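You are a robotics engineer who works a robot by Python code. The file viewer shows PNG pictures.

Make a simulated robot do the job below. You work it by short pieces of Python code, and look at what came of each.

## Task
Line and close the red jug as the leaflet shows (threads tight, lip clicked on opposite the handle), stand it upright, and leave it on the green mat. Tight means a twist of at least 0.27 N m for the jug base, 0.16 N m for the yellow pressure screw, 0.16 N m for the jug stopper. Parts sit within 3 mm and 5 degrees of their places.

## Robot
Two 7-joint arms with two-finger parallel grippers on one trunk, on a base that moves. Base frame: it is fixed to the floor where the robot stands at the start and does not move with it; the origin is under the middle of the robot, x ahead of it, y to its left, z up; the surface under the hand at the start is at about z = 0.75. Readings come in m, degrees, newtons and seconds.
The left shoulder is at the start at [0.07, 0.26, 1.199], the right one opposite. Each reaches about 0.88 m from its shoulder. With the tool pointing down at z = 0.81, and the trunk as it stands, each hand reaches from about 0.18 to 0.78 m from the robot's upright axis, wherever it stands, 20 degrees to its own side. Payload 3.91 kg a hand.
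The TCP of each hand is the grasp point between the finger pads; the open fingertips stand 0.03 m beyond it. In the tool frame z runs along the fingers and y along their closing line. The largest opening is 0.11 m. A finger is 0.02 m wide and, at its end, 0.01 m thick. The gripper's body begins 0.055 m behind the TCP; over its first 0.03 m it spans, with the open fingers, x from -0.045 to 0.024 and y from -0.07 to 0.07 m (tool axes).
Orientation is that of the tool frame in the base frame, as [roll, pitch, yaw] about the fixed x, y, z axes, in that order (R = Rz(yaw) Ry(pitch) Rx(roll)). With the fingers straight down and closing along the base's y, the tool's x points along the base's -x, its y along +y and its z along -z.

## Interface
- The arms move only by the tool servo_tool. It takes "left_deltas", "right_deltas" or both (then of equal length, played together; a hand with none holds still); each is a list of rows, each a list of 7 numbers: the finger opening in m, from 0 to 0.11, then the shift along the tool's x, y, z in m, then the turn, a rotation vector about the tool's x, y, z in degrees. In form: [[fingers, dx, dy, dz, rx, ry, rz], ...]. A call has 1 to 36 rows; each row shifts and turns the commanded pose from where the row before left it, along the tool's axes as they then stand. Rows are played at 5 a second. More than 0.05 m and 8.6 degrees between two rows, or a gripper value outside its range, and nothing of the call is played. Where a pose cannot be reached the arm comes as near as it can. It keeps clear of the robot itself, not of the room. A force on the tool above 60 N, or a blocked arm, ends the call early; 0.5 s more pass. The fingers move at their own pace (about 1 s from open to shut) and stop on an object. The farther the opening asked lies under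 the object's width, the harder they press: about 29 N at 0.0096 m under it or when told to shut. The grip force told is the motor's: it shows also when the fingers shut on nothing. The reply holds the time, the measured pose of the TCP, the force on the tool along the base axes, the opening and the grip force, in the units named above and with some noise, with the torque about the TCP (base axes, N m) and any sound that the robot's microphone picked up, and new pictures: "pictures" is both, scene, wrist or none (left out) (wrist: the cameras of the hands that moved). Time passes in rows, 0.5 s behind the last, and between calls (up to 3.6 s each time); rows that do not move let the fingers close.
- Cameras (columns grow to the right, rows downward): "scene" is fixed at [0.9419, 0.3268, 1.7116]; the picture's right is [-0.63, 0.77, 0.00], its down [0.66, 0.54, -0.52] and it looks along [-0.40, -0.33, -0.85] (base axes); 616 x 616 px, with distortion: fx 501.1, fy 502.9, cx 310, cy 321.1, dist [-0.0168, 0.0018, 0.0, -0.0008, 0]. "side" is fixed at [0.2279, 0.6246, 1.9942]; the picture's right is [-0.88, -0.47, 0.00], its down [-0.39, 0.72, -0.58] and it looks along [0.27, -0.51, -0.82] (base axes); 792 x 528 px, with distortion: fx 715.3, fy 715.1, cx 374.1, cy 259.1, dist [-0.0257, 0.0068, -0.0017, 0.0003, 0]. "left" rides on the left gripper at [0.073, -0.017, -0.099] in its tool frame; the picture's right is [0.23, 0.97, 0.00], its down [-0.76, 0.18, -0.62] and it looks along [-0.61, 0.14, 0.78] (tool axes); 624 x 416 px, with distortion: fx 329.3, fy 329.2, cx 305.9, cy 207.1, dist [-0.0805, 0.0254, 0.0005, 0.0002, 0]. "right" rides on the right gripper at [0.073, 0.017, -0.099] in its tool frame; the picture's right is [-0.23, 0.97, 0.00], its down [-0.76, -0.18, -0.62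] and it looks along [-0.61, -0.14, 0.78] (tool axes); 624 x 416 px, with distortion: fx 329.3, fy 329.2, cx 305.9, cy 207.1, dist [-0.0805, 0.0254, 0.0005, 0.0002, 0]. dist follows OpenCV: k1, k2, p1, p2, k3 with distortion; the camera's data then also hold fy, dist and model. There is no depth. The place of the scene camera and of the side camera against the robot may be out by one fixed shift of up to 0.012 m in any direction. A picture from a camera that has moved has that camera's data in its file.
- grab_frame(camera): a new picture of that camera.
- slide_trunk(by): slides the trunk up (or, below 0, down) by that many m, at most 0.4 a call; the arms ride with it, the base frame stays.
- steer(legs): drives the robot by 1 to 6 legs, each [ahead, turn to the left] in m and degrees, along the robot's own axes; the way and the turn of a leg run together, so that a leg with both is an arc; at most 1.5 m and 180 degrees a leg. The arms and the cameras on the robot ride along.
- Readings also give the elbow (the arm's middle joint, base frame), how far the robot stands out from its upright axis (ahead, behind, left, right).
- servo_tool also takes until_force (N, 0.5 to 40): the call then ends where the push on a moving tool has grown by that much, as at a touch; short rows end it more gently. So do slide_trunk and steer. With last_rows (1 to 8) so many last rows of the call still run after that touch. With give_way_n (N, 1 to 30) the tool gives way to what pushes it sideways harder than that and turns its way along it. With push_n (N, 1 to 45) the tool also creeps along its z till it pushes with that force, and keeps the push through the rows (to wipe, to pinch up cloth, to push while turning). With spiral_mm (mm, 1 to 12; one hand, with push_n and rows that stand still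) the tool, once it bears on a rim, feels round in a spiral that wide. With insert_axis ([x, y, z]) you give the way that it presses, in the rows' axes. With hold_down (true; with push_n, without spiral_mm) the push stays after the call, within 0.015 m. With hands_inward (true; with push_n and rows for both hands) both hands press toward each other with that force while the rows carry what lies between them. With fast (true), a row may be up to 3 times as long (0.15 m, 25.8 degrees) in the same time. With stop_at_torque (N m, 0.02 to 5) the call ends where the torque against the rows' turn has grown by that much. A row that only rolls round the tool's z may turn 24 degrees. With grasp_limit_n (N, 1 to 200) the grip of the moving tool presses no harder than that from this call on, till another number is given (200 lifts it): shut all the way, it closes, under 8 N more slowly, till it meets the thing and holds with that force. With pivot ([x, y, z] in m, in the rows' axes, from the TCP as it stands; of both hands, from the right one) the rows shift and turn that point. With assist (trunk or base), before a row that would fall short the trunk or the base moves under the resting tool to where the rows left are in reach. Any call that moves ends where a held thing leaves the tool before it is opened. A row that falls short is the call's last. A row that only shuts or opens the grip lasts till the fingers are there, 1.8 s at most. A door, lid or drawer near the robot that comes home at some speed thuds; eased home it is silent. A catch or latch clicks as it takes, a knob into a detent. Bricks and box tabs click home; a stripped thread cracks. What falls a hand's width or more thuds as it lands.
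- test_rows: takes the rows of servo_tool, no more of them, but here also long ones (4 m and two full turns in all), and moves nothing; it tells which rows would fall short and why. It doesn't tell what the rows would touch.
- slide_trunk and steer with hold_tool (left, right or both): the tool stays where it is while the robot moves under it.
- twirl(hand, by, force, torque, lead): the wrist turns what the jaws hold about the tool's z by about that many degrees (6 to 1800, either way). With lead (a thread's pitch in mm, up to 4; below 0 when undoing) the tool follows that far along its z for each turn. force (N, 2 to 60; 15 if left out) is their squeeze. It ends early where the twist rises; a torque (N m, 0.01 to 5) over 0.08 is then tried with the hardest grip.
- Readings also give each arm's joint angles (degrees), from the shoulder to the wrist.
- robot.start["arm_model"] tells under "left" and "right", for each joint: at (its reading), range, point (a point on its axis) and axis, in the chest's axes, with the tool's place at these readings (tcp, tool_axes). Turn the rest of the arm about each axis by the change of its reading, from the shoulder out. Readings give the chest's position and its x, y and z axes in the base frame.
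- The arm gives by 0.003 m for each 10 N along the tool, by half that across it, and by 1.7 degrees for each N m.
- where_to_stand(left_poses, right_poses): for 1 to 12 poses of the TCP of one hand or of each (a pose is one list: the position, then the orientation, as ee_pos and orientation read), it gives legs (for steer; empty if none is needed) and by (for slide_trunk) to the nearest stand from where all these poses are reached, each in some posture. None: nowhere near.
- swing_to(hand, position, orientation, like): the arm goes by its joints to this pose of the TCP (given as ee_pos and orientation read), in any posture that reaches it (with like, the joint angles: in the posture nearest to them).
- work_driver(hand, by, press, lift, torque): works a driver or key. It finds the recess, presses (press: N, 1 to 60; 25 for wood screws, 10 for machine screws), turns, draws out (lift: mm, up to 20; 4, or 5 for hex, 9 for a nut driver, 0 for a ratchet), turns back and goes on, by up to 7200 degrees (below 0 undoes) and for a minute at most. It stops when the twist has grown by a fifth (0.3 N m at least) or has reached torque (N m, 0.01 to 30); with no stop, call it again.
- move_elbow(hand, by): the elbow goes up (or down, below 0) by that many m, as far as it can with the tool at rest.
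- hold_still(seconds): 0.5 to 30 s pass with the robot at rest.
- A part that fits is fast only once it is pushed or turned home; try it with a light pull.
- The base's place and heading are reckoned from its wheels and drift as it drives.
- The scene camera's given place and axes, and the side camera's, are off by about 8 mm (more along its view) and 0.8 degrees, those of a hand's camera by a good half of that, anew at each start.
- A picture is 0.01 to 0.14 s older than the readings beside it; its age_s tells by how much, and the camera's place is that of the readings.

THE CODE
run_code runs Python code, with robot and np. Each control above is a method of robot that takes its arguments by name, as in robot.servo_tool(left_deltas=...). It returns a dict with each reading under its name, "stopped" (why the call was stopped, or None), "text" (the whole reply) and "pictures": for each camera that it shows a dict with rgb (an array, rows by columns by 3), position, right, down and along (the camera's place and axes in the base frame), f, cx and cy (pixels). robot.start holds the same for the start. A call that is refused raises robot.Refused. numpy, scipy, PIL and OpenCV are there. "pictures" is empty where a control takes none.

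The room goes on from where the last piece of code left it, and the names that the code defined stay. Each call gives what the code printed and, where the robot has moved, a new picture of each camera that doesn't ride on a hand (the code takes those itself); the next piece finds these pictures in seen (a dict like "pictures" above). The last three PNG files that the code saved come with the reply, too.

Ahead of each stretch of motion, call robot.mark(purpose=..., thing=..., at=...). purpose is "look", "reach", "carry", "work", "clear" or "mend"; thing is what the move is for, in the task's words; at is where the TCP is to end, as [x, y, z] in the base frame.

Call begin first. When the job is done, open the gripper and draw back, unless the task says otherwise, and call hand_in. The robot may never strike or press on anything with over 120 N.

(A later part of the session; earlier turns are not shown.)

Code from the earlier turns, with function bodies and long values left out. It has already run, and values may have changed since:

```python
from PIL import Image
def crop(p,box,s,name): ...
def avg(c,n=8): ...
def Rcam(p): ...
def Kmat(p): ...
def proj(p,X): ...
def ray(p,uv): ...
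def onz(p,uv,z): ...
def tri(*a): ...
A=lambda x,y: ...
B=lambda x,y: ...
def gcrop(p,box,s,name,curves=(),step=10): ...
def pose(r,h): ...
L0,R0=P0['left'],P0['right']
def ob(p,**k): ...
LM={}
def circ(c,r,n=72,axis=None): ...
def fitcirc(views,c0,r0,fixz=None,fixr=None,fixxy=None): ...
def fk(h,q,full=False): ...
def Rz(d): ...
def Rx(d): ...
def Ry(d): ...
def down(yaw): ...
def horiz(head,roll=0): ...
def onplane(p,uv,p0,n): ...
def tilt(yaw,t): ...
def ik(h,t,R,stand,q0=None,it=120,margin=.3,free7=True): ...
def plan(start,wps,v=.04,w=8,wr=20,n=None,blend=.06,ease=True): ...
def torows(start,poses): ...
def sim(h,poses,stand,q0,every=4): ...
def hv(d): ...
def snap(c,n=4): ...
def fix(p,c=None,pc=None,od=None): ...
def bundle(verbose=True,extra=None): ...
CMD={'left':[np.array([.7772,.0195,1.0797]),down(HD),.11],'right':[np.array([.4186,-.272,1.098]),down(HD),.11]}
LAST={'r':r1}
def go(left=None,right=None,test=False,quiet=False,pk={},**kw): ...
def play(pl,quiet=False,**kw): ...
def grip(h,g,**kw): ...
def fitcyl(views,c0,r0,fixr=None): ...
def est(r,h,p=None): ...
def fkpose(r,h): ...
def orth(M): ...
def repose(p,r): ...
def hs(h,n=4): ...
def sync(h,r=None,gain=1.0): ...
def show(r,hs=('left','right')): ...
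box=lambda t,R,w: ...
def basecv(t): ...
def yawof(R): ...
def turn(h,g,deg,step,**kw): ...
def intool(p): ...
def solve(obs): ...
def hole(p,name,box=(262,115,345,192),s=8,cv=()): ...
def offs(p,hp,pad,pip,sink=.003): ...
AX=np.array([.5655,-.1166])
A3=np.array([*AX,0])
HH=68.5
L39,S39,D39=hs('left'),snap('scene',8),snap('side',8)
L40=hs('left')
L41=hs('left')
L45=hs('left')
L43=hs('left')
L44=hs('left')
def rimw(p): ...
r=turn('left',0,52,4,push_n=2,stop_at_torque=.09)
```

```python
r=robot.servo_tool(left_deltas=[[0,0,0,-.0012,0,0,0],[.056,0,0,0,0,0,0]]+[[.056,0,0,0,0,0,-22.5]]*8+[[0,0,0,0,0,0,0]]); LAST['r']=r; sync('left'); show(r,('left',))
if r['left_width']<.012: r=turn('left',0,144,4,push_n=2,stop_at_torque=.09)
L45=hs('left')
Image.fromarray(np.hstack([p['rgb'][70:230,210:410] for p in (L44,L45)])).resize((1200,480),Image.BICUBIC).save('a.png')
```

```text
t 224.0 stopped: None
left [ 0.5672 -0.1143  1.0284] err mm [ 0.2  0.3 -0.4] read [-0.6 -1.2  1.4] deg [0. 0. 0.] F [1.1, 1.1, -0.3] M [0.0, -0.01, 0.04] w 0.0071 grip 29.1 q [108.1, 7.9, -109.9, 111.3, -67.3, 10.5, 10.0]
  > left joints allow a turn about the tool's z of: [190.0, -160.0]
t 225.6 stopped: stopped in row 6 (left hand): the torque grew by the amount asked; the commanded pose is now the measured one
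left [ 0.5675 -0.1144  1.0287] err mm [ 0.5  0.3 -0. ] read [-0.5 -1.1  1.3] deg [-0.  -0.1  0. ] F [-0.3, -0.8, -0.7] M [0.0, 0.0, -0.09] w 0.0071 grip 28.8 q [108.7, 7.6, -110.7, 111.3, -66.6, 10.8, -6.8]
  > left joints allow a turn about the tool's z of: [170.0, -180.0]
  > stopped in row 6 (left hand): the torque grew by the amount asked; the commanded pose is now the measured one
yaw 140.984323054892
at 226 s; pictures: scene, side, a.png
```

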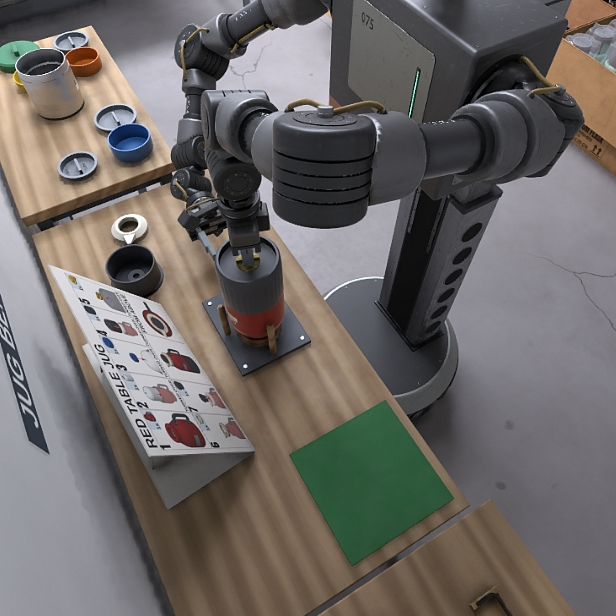

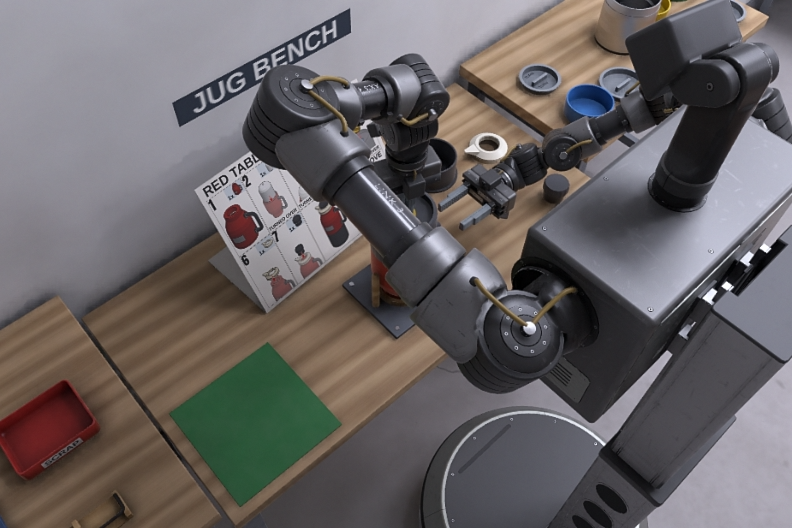

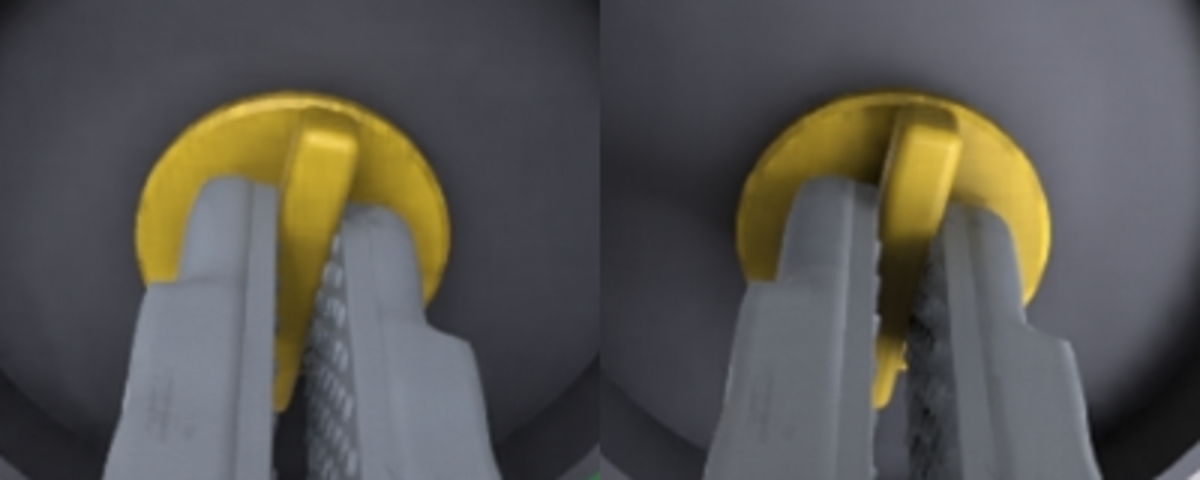

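```python
r=turn('left',0,8,2)
for i in range(4):
    if r['left_moment'][2]>=.225: break
    r=turn('left',0,3 if r['left_moment'][2]<.19 else 2,1.5)
L46=hs('left')
Image.fromarray(np.hstack([p['rgb'][70:230,210:410] for p in (L45,L46)])).resize((1200,480),Image.BICUBIC).save('a.png')
```

```text
t 226.8 stopped: None
left [ 0.5679 -0.1148  1.0284] err mm [ 0.6 -0.1 -0.6] read [-0.3 -1.4  1.1] deg [-0.1 -0.1 -0. ] F [-0.3, 0.2, 1.3] M [-0.02, 0.0, 0.23] w 0.0071 grip 29.2 q [108.9, 7.5, -111.1, 111.2, -66.1, 10.9, -14.2]
  > left joints allow a turn about the tool's z of: [160.0, -190.0]
yaw 133.61998741092196
at 227 s; pictures: scene, side, a.png
```

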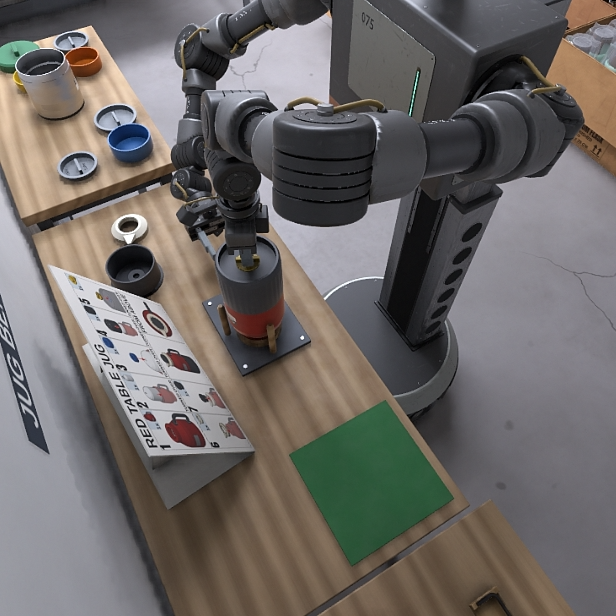

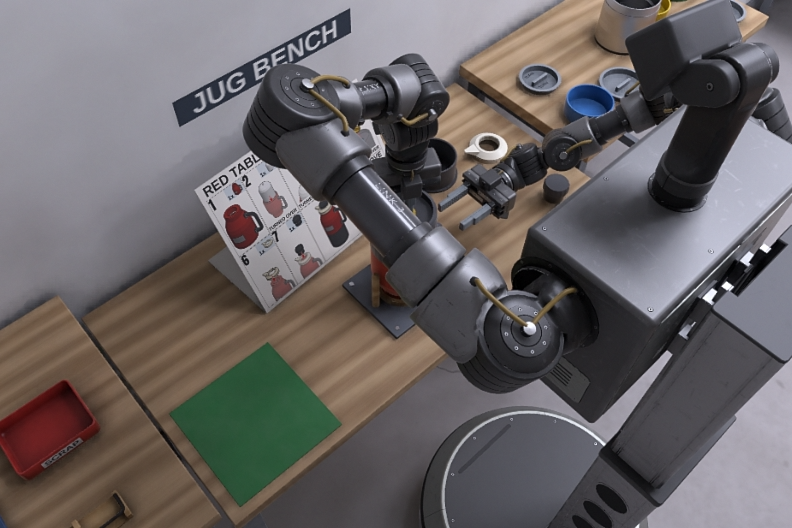

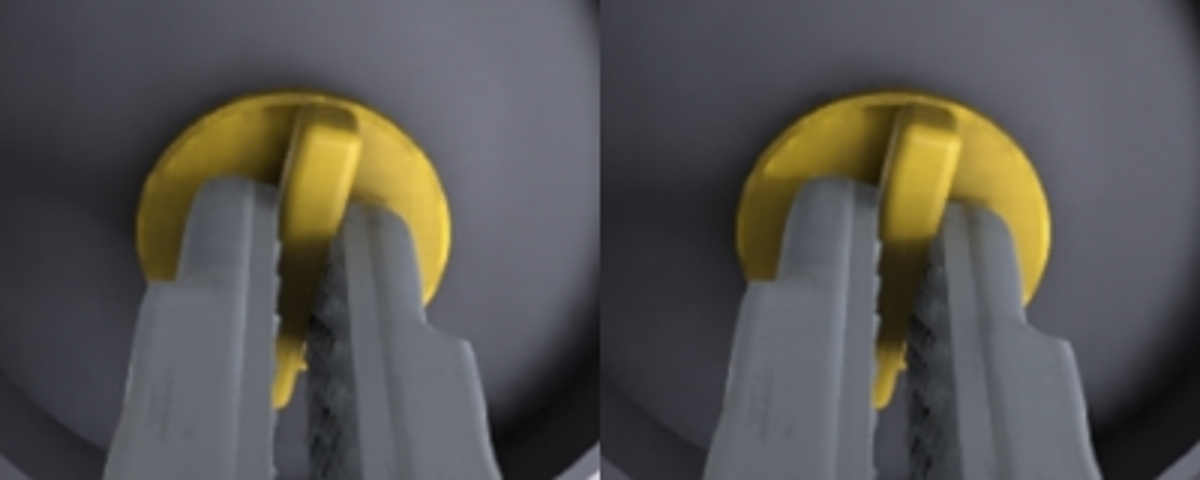

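```python
r=turn('left',0,1.5,1.5)
R47=hs('right')
hcv=np.array([A3-rr*hv(HH)+[0,0,z] for rr,z in[(.06,.889),(.085,.889),(.098,.876),(.098,.812),(.085,.799),(.05,.799)]])
gcrop(fix(R47),(200,0,400,160),6,'b.png',[hcv,circ([*AX,.91],.0597),LM['p4'][None],LM['p5'][None]],step=10)
gcrop(fix(R0),(250,185,330,280),10,'a.png',[hcv-[.0005,.0015,0]])
```

```text
t 227.2 stopped: None
left [ 0.5677 -0.1145  1.0285] err mm [-0.   0.5 -0.2] read [-0.5 -1.   1.4] deg [ 0.1 -0.1  0. ] F [0.2, 0.5, 0.9] M [0.0, -0.01, 0.2] w 0.0071 grip 28.8 q [109.0, 7.4, -111.2, 111.2, -66.1, 11.0, -15.4]
  > left joints allow a turn about the tool's z of: [160.0, -190.0]
yaw 132.35755260430906
at 227 s; pictures: scene, side, b.png, a.png
```

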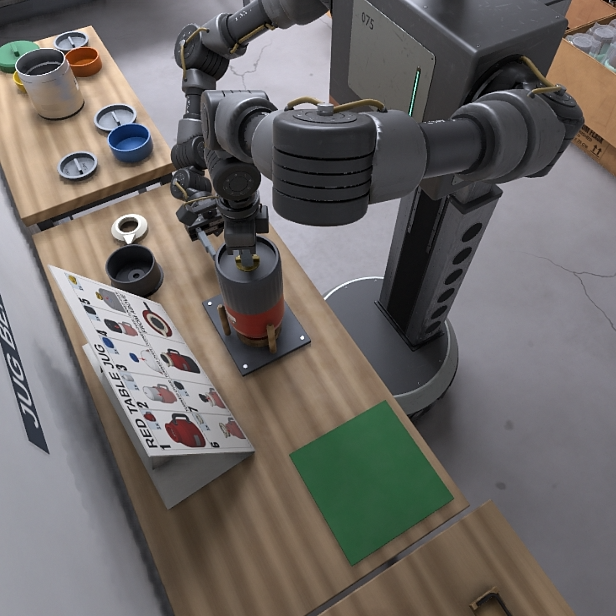

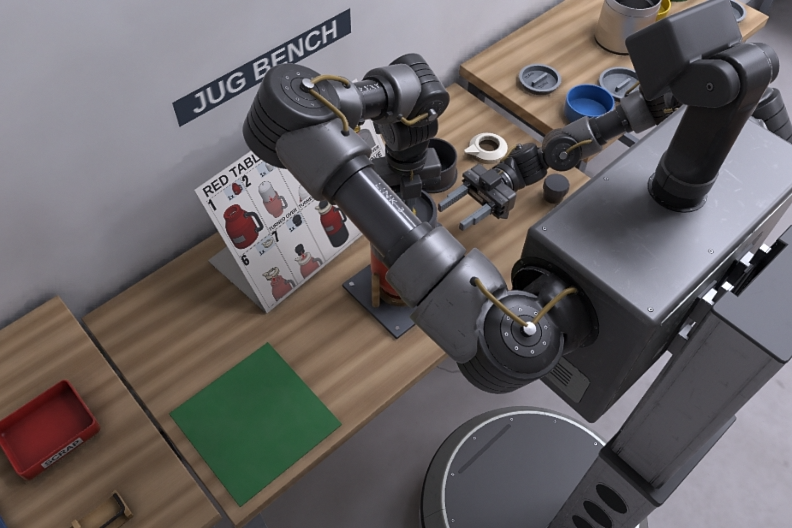

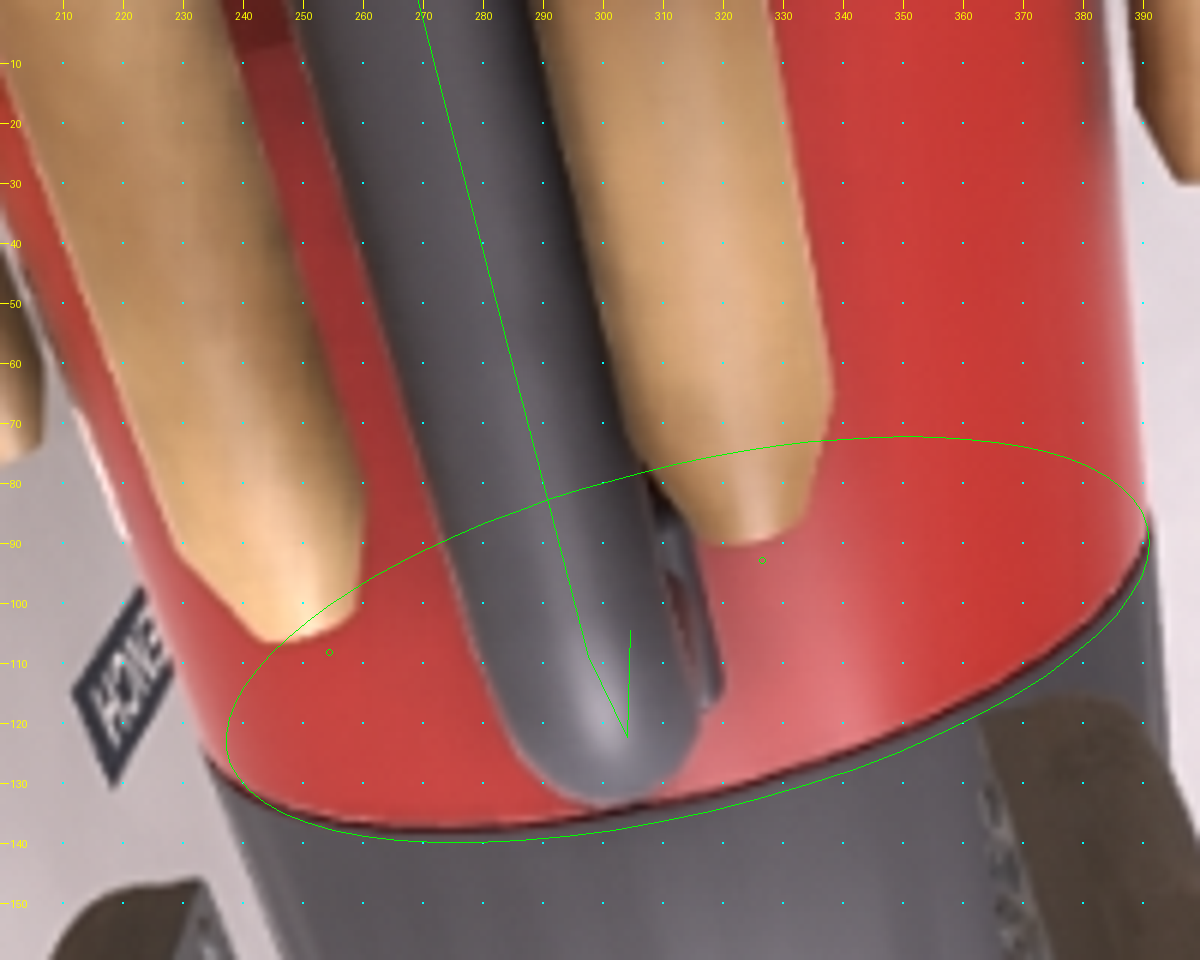

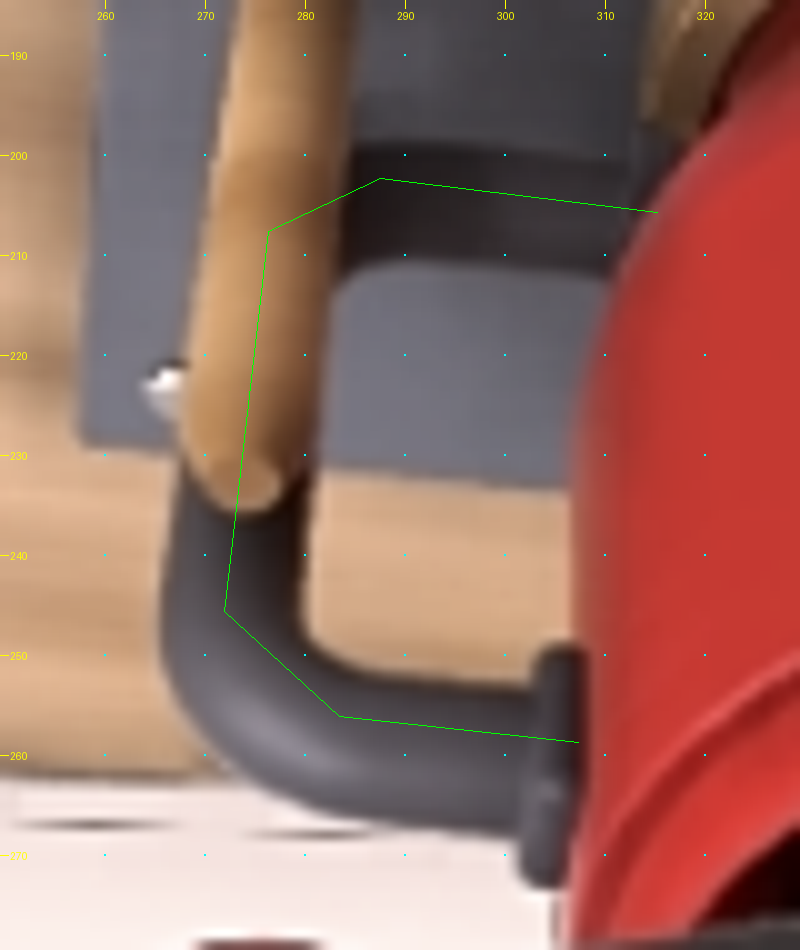

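```python
r=turn('left',0,3,1.5)
robot.mark(purpose='clear',thing='yellow pressure screw',at=[.567,-.115,1.07])
r=grip('left',.03); sync('left'); sync('right'); print(CMD['right'][0])
HH=68.0; gH=A3-.096*hv(68.5)+[0,0,.885]
robot.mark(purpose='reach',thing='red jug (handle)',at=[*map(float,gH)])
r=go(left=[(CMD['left'][0]+[0,0,.04],CMD['left'][1],.03)],right=[(gH,horiz(HH,180),.034)],pk=dict(v=.015))
R48=hs('right')
if np.linalg.norm(r['right_force'])<2.5: r=grip('right',0)
R49=hs('right'); Image.fromarray(np.hstack([p['rgb'][0:300,150:450] for p in (R48,R49)])).resize((1320,660),Image.BICUBIC).save('a.png')
```

```text
t 227.8 stopped: None
left [ 0.5678 -0.1144  1.0285] err mm [ 0.2  0.4 -0.3] read [-0.5 -1.1  1.3] deg [-0.  -0.1  0. ] F [-0.2, -1.7, 0.0] M [0.0, -0.04, 0.26] w 0.0071 grip 28.7 q [109.1, 7.5, -111.3, 111.4, -65.9, 10.9, -18.2]
  > left joints allow a turn about the tool's z of: [160.0, -190.0]
yaw 129.45953809906655
t 228.7 stopped: None
left [ 0.5674 -0.1138  1.0292] err mm [-0.3  0.9  0.3] read [-2.5 -1.2 -0.2] deg [ 0.1 -0.  -0.6] F [0.2, 0.1, 0.4] M [-0.02, 0.0, -0.03] w 0.03 grip 0.0 q [109.2, 7.5, -111.3, 111.5, -65.9, 11.0, -18.7]
  > left_mean force: [0.23, -0.45, 0.28]
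  > right_mean force: [-0.3, 0.12, 0.28]
  > left joints allow a turn about the tool's z of: [160.0, -190.0]
[ 0.5087 -0.2594  0.8855]
t 230.4 stopped: None
left [ 0.5676 -0.1147  1.0688] err mm [ 0.7 -0.4 -0.3] read [ 0.8 -0.4 -1.2] deg [-0.  -0.  -0.1] F [-0.6, -0.6, 0.5] M [-0.03, 0.0, 0.03] w 0.03 grip 0.0 q [113.3, 8.4, -108.4, 111.9, -67.7, 15.8, -18.6]
right [ 0.5312 -0.2055  0.8861] err mm [0.8 0.4 1.1] read [-0.   0.2  0.3] deg [-0.1  0.1  0. ] F [-0.3, -0.6, 0.1] M [0.0, 0.02, 0.02] w 0.0354 grip 0.0 q [44.5, 36.5, -92.0, 90.6, 3.9, 34.2, 45.6]
  > left joints allow a turn about the tool's z of: [160.0, -190.0]
  > right joints allow a turn about the tool's z of: [160.0, -240.0]
t 231.2 stopped: None
right [ 0.5317 -0.2061  0.8855] err mm [ 1.4 -0.1  0.5] read [ 0.5 -0.1  0. ] deg [-0.1  0.1 -0. ] F [1.5, -0.8, 0.2] M [0.08, -0.06, 0.03] w 0.0158 grip 29.5 q [44.5, 36.5, -92.0, 90.5, 3.9, 34.2, 45.6]
  > left_mean force: [-0.13, 0.12, 0.12]
  > right_mean force: [-0.13, -0.2, 0.04]
  > right joints allow a turn about the tool's z of: [160.0, -240.0]
at 231 s; pictures: scene, side, a.png
```

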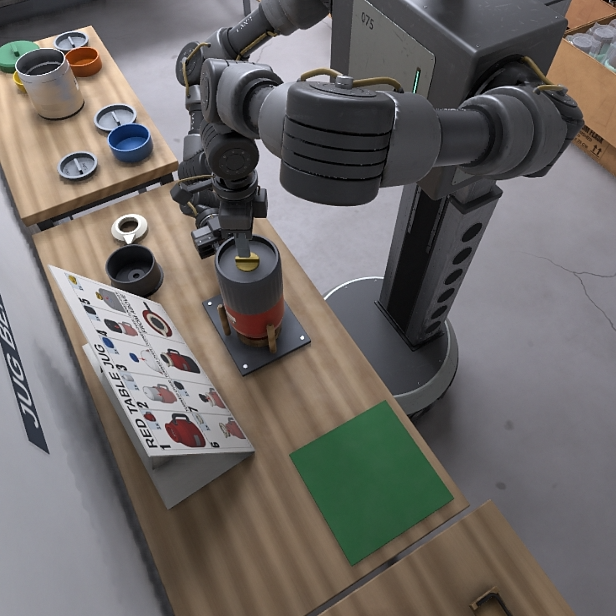

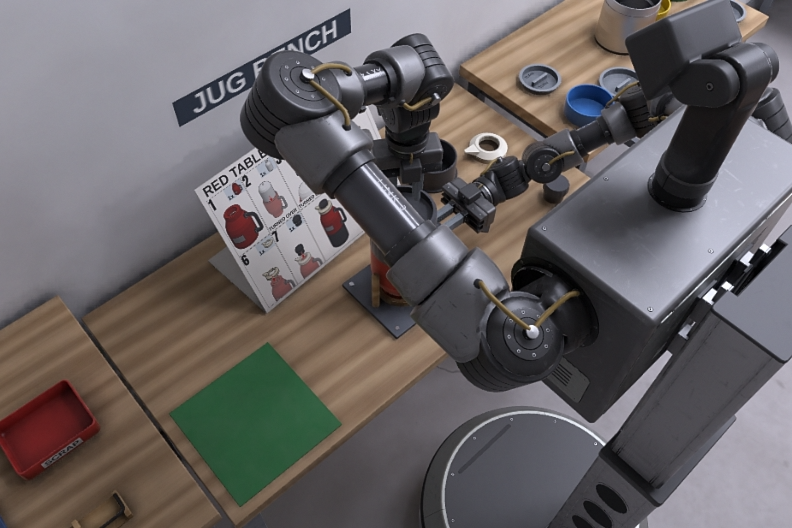

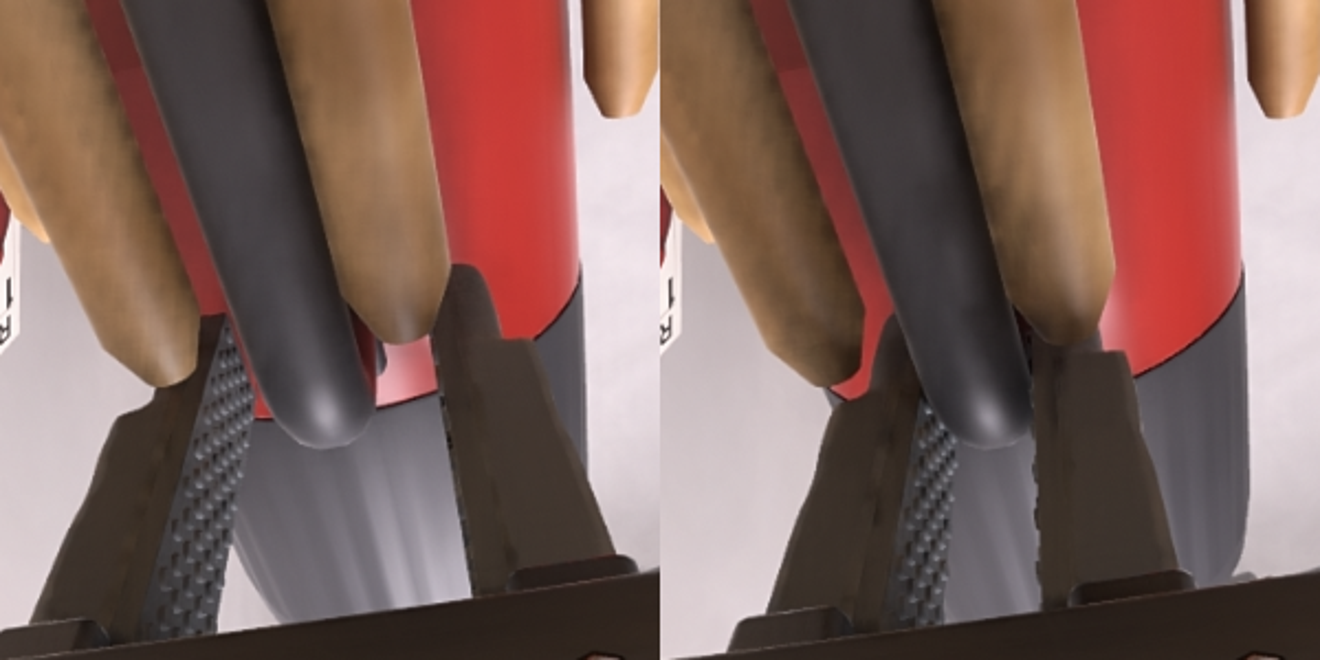

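```python
robot.mark(purpose='carry',thing='red jug',at=[.42,-.42,.877])
r=go(right=[(gH+[0,0,.016],horiz(HH)@Ry(.8)@Rz(180),0)],pk=dict(v=.006))
R50=hs('right'); Image.fromarray(np.hstack([p['rgb'][0:300,150:450] for p in (R49,R50)])).resize((1320,660),Image.BICUBIC).save('a.png')
```

```text
t 232.6 stopped: None
right [ 0.5314 -0.2062  0.9006] err mm [ 1.1 -0.3 -0.4] read [1.4 0.7 0.3] deg [-0.7  0.2  0.2] F [2.9, 3.3, -6.3] M [-0.26, 0.03, 0.12] w 0.0157 grip 29.6 q [45.3, 37.4, -91.4, 93.0, 3.2, 32.9, 46.1]
  > right joints allow a turn about the tool's z of: [150.0, -240.0]
at 233 s; pictures: scene, side, a.png
```

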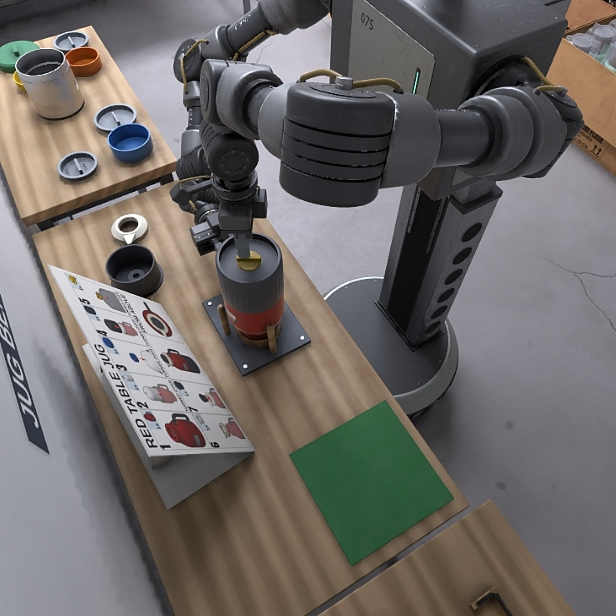

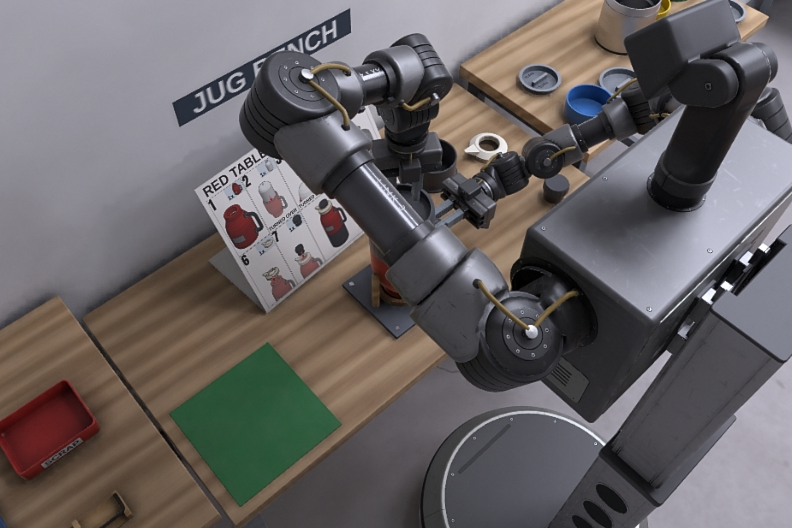

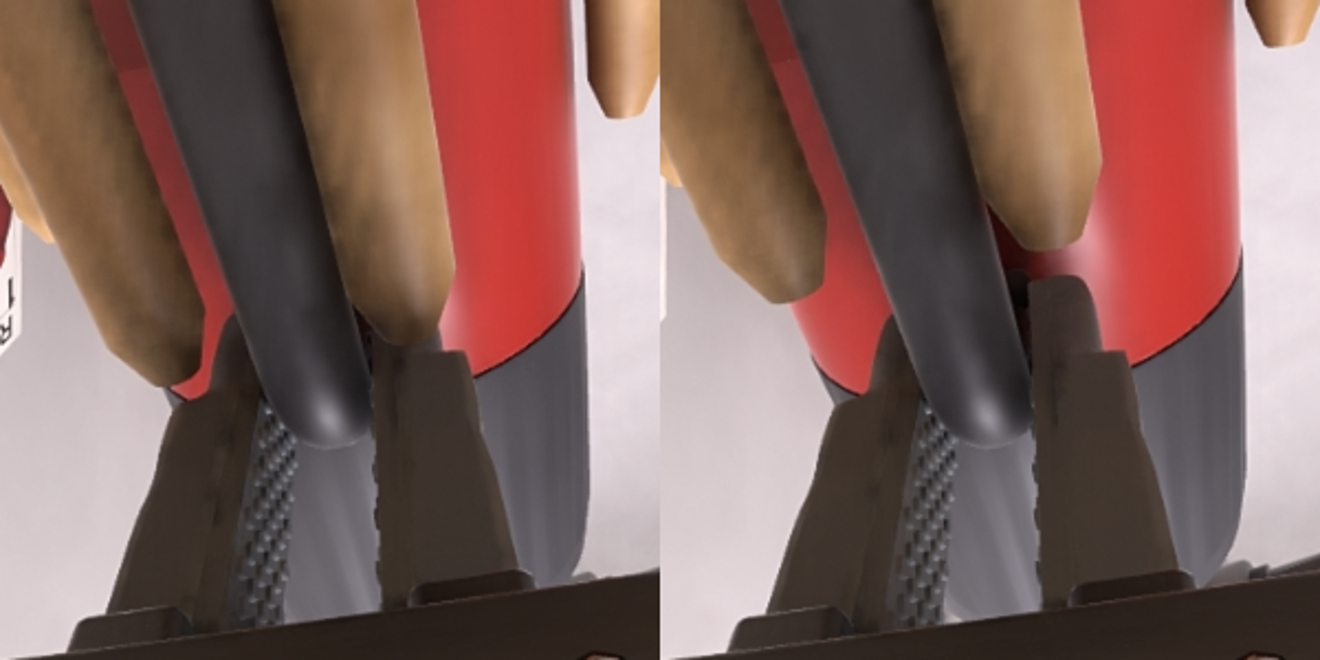

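```python
robot.mark(purpose='mend',thing='red jug',at=[*map(float,gH)])
r=go(right=[(gH+[0,0,.0008],horiz(HH,180),0)],pk=dict(v=.005))
r=grip('right',.036); sync('right'); sync('left')
robot.mark(purpose='reach',thing='red jug',at=[.5672,-.1147,1.0255])
HO=A3-.075*hv(68)      # jug axis at the handover
AL=np.array([.5672,-.1147,0]); YL=yawof(CMD['left'][1])
wr=[(gH-.06*hv(68),horiz(68,180),.05),(HO-.125*hv(68)+[0,0,.91],horiz(68,180),.11)]
wl=[(AL+[0,0,1.05],down(YL),.07),(AL+[0,0,1.027],down(YL),.072)]
r=go(left=wl,right=wr,pk=dict(v=.02))
L51=hs('left'); t,R=fkpose(r,'left')
gcrop(fix(L51),(140,0,480,290),3.5,'a.png',[circ([*t[:2],1.0105],.0527)],step=20)
```

```text
t 234.1 stopped: None
right [ 0.5303 -0.2083  0.8886] err mm [-0.  -2.4  2.8] read [ 0.1 -1.2  3.7] deg [ 0.8 -0.6 -0.1] F [0.0, -3.3, 2.8] M [0.22, -0.07, 0.05] w 0.0157 grip 28.9 q [43.9, 36.5, -91.2, 90.4, 4.1, 35.1, 45.3]
  > right joints allow a turn about the tool's z of: [160.0, -240.0]
t 234.8 stopped: None
right [ 0.5302 -0.2069  0.8872] err mm [-0.1 -1.   1.4] read [ 1.5 -1.2  0.9] deg [ 0.1 -0.1 -0.1] F [-0.6, -0.5, -0.1] M [0.02, -0.01, 0.01] w 0.0358 grip 0.1 q [44.1, 36.4, -91.4, 90.5, 3.6, 34.3, 45.3]
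  > left_mean force: [0.05, 0.21, 0.19]
  > right_mean force: [-0.05, -1.39, 1.37]
  > right joints allow a turn about the tool's z of: [160.0, -240.0]
t 236.8 stopped: None
left [ 0.5659 -0.1148  1.0269] err mm [-1.3 -0.1 -0.1] read [-0.2  2.2 -1.1] deg [ 0.  -0.1 -0. ] F [-0.2, 0.7, -0.1] M [0.03, 0.05, -0.03] w 0.0712 grip 0.1 q [109.0, 7.5, -111.8, 111.6, -65.5, 10.6, -18.7]
right [ 0.4894 -0.3022  0.9104] err mm [-1.2 -0.2  0.4] read [-1.1 -0.1  0. ] deg [-0.2  0.   0. ] F [-0.1, -0.2, -0.6] M [-0.01, -0.03, 0.02] w 0.11 grip 0.1 q [45.7, 49.7, -91.7, 95.0, 3.6, 42.9, 46.9]
  > left joints allow a turn about the tool's z of: [160.0, -190.0]
  > right joints allow a turn about the tool's z of: [150.0, -240.0]
at 237 s; pictures: scene, side, a.png
```

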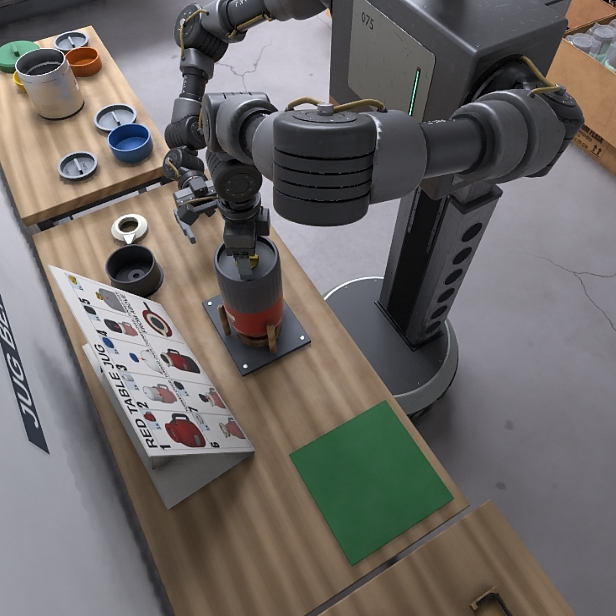

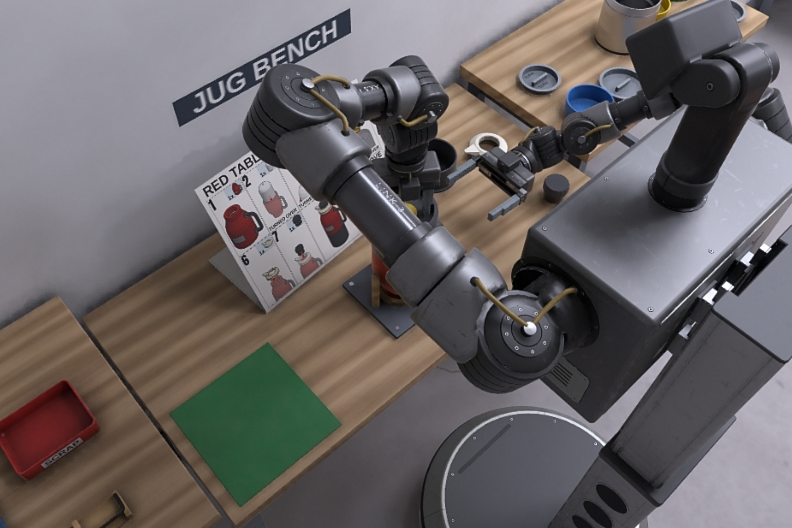

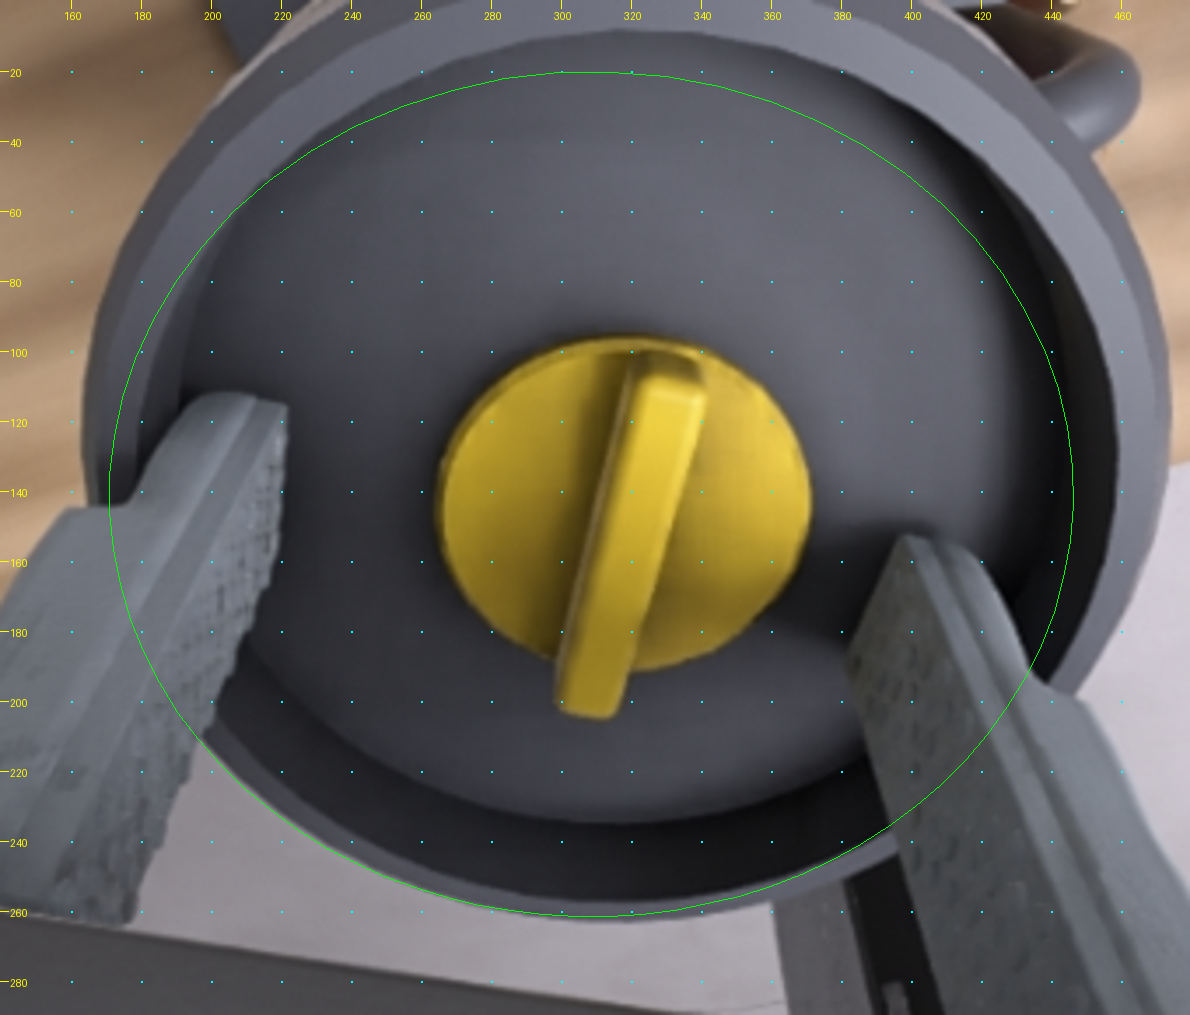

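```python
c=fitcirc([(fix(L51),[(178.5,130),(458.5,130),(320,8),(314,257),(222,46),(420,48),(215,224),(390,236)])],[*AX,1.0095],.0522,fixr=.0527); print(c,L51['R'].T@(c[0][:3]-L51['t']))
JT=c[0][:3]
R51,S51,D51=hs('right'),snap('scene',8),snap('side',8)
off=JT[:2]-[.5662,-.1155]
cv=[circ([*(AX+off),z],.0597) for z in (.85,.91,1.004)]
gcrop(fix(R51),(180,0,440,220),4.5,'a.png',cv)
a=gcrop(fix(S39),(205,230,295,360),6,'b.png'); b=gcrop(fix(S51),(205,230,295,360),6,'b.png')
Image.fromarray(np.hstack([np.array(a),np.array(b)])).save('b.png')
```

```text
(array([ 0.5663, -0.1191,  1.0106,  0.0527]), 1.851033788692393) [0.0035 0.0024 0.0162]
at 237 s; pictures: a.png, b.png
```

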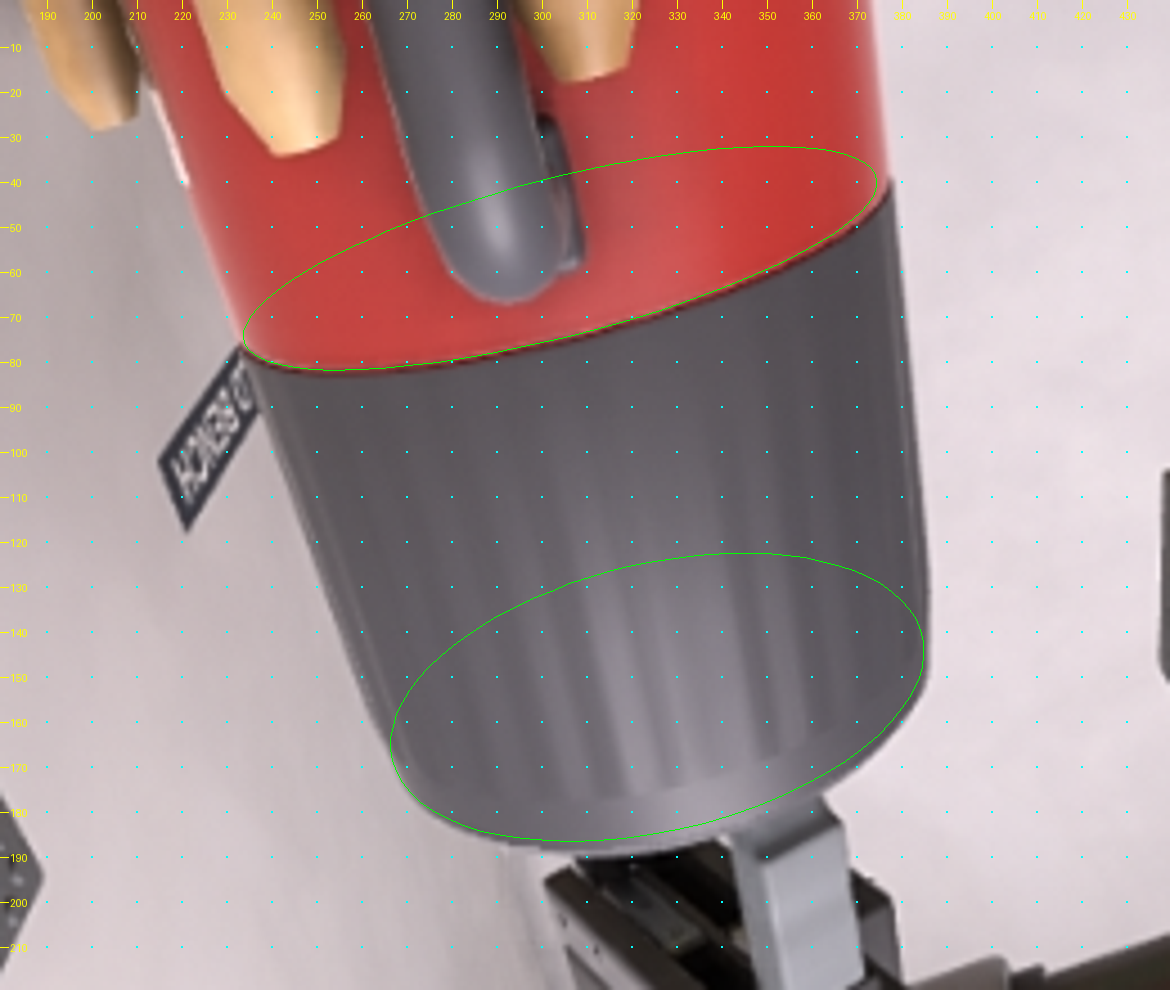

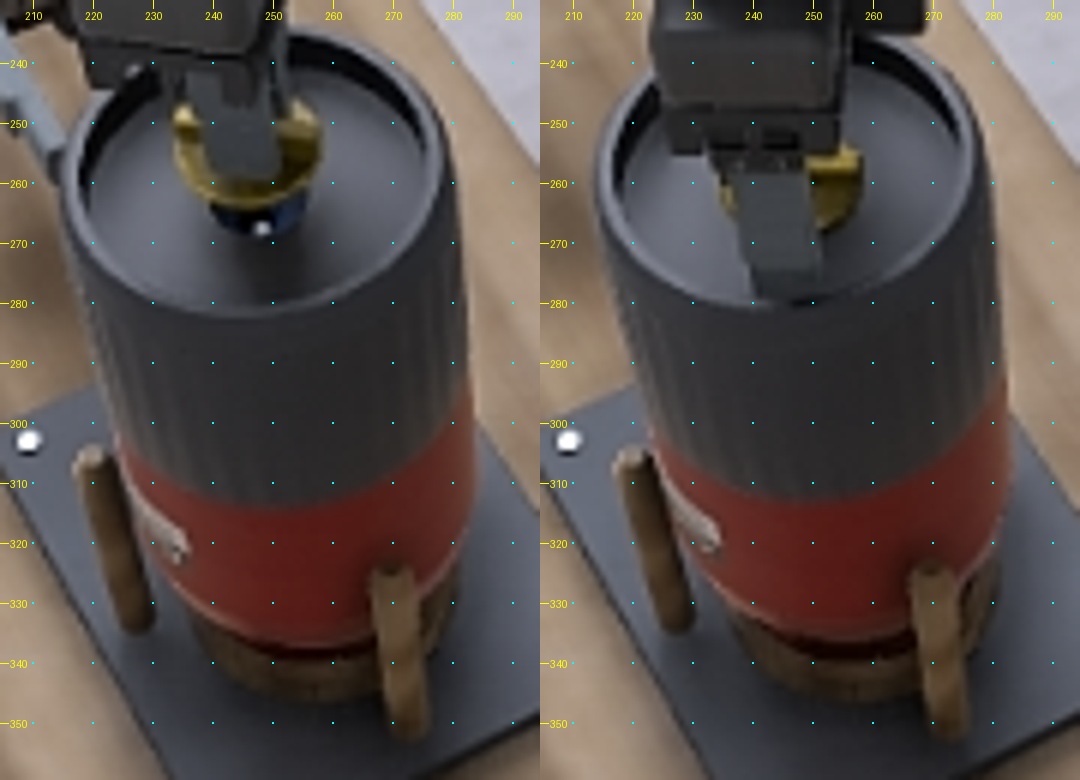

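```python
sync('left'); R_=down(YL); t1=CMD['left'][0]+R_@[.0032,.0034,.0012]
r=play({'left':[(t1,R_,.076),(t1,R_,.105)]})
L52=hs('left')
robot.mark(purpose='carry',thing='red jug',at=[float(HO[0]),float(HO[1]),1.165])
r=go(left=[(t1+[0,0,.02],R_,.105)],pk=dict(v=.008))
L53=hs('left'); Image.fromarray(np.hstack([p['rgb'][0:290,140:480] for p in (L52,L53)])).resize((1360,580),Image.BICUBIC).save('a.png')
```

```text
t 242.1 stopped: None
left [ 0.5653 -0.1201  1.0259] err mm [-0.2 -1.1  0.4] read [-0.2 -0.2  0.4] deg [ 0.4  0.3 -0.1] F [0.5, -0.5, 0.5] M [0.03, 0.0, -0.01] w 0.087 grip 0.0 q [108.8, 6.6, -111.8, 110.3, -65.6, 11.4, -19.1]
  > left joints allow a turn about the tool's z of: [160.0, -190.0]
t 244.9 stopped: None
left [ 0.5658 -0.1199  1.0441] err mm [ 0.3 -1.  -1.4] read [ 1.1 -0.4 -0.4] deg [0.4 0.3 0. ] F [0.4, 0.8, -6.5] M [0.04, 0.01, 0.02] w 0.0871 grip 0.0 q [110.7, 7.1, -110.4, 110.7, -66.5, 13.6, -18.8]
  > left joints allow a turn about the tool's z of: [160.0, -190.0]
at 246 s; pictures: scene, side, a.png
```

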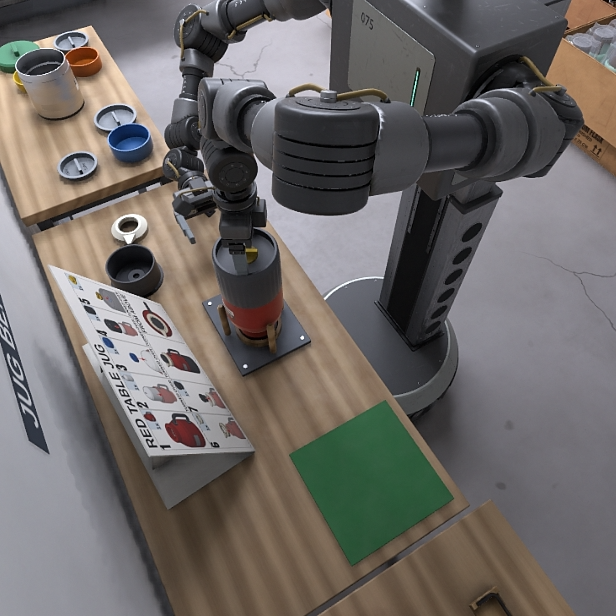

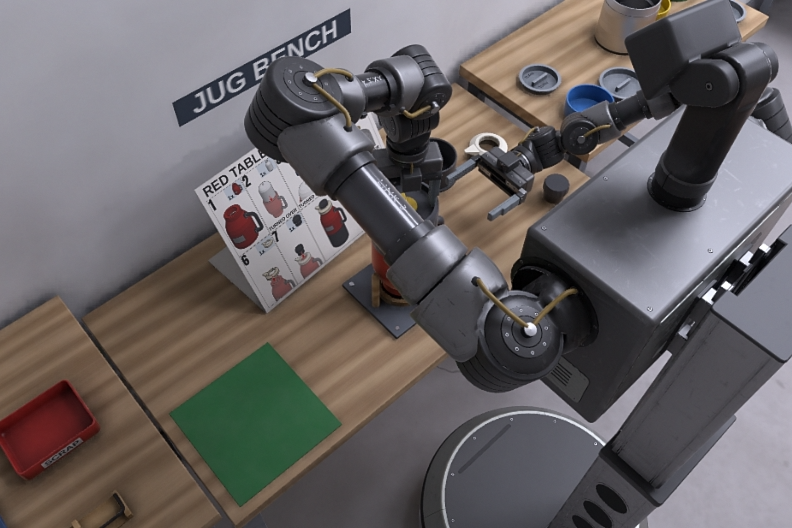

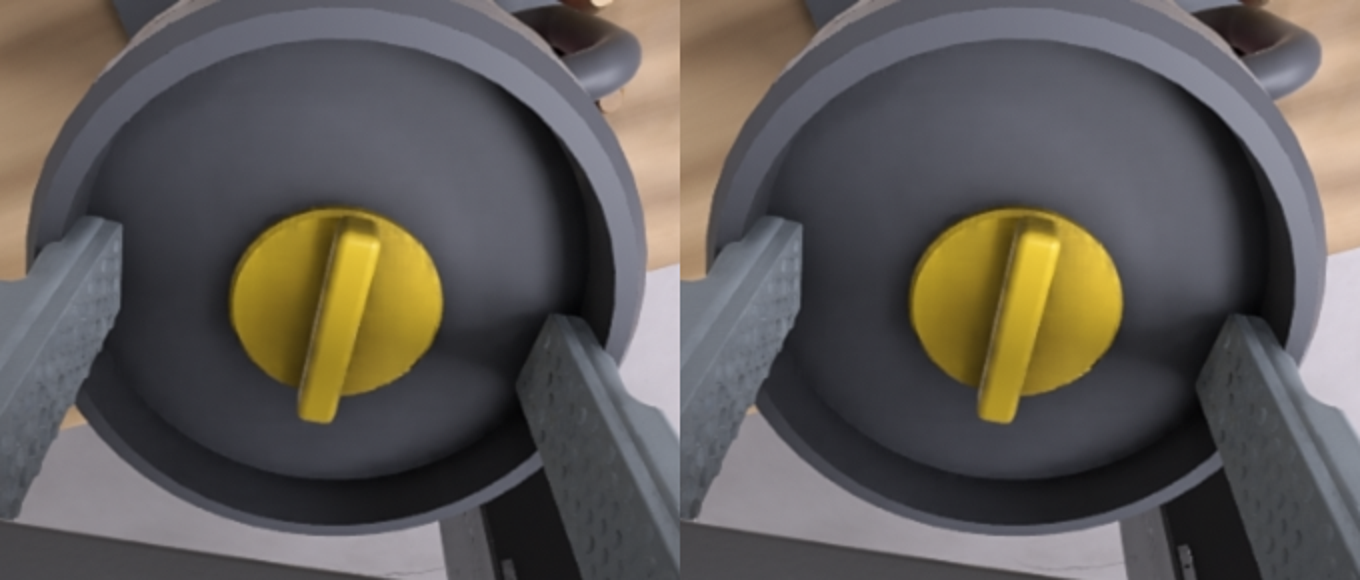

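```python
sync('left'); t1=CMD['left'][0].copy()
wl=[([*t1[:2],1.135],down(YL),.105),([*t1[:2],1.163],down(YL+45),.105),([*HO[:2],1.165],down(YL+135),.105)]
pl=go(left=wl,test=True,pk=dict(v=.018))
r=play(pl)
R54,S54,D54,L54=hs('right'),snap('scene',8),snap('side',8),hs('left'); t,R=fkpose(r,'left')
cv=[circ(t+R@[0,0,d],rr) for d,rr in[(.2635,.039),(.2435,.039),(.1155,.0597)]]
gcrop(fix(R54),(140,0,480,260),3.5,'a.png',cv)
a=gcrop(fix(S54),(190,180,290,310),6,'b.png',cv); b=gcrop(fix(D54),(385,120,485,250),6,'b.png',cv)
Image.fromarray(np.hstack([np.array(a),np.array(b)])).save('b.png')
```

```text
24 rows every row is in reach
t 253.5 stopped: None
left [ 0.5377 -0.184   1.1649] err mm [ 0.3  2.2 -0.1] read [ 2.7  3.  -1.1] deg [-0.1  0.2  0. ] F [0.1, 0.4, -5.9] M [-0.04, 0.04, -0.01] w 0.0871 grip 0.0 q [124.1, -1.1, -103.7, 100.4, -69.0, 31.0, 116.8]
  > left joints allow a turn about the tool's z of: [300.0, -50.0]
at 261 s; pictures: scene, side, a.png, b.png
```

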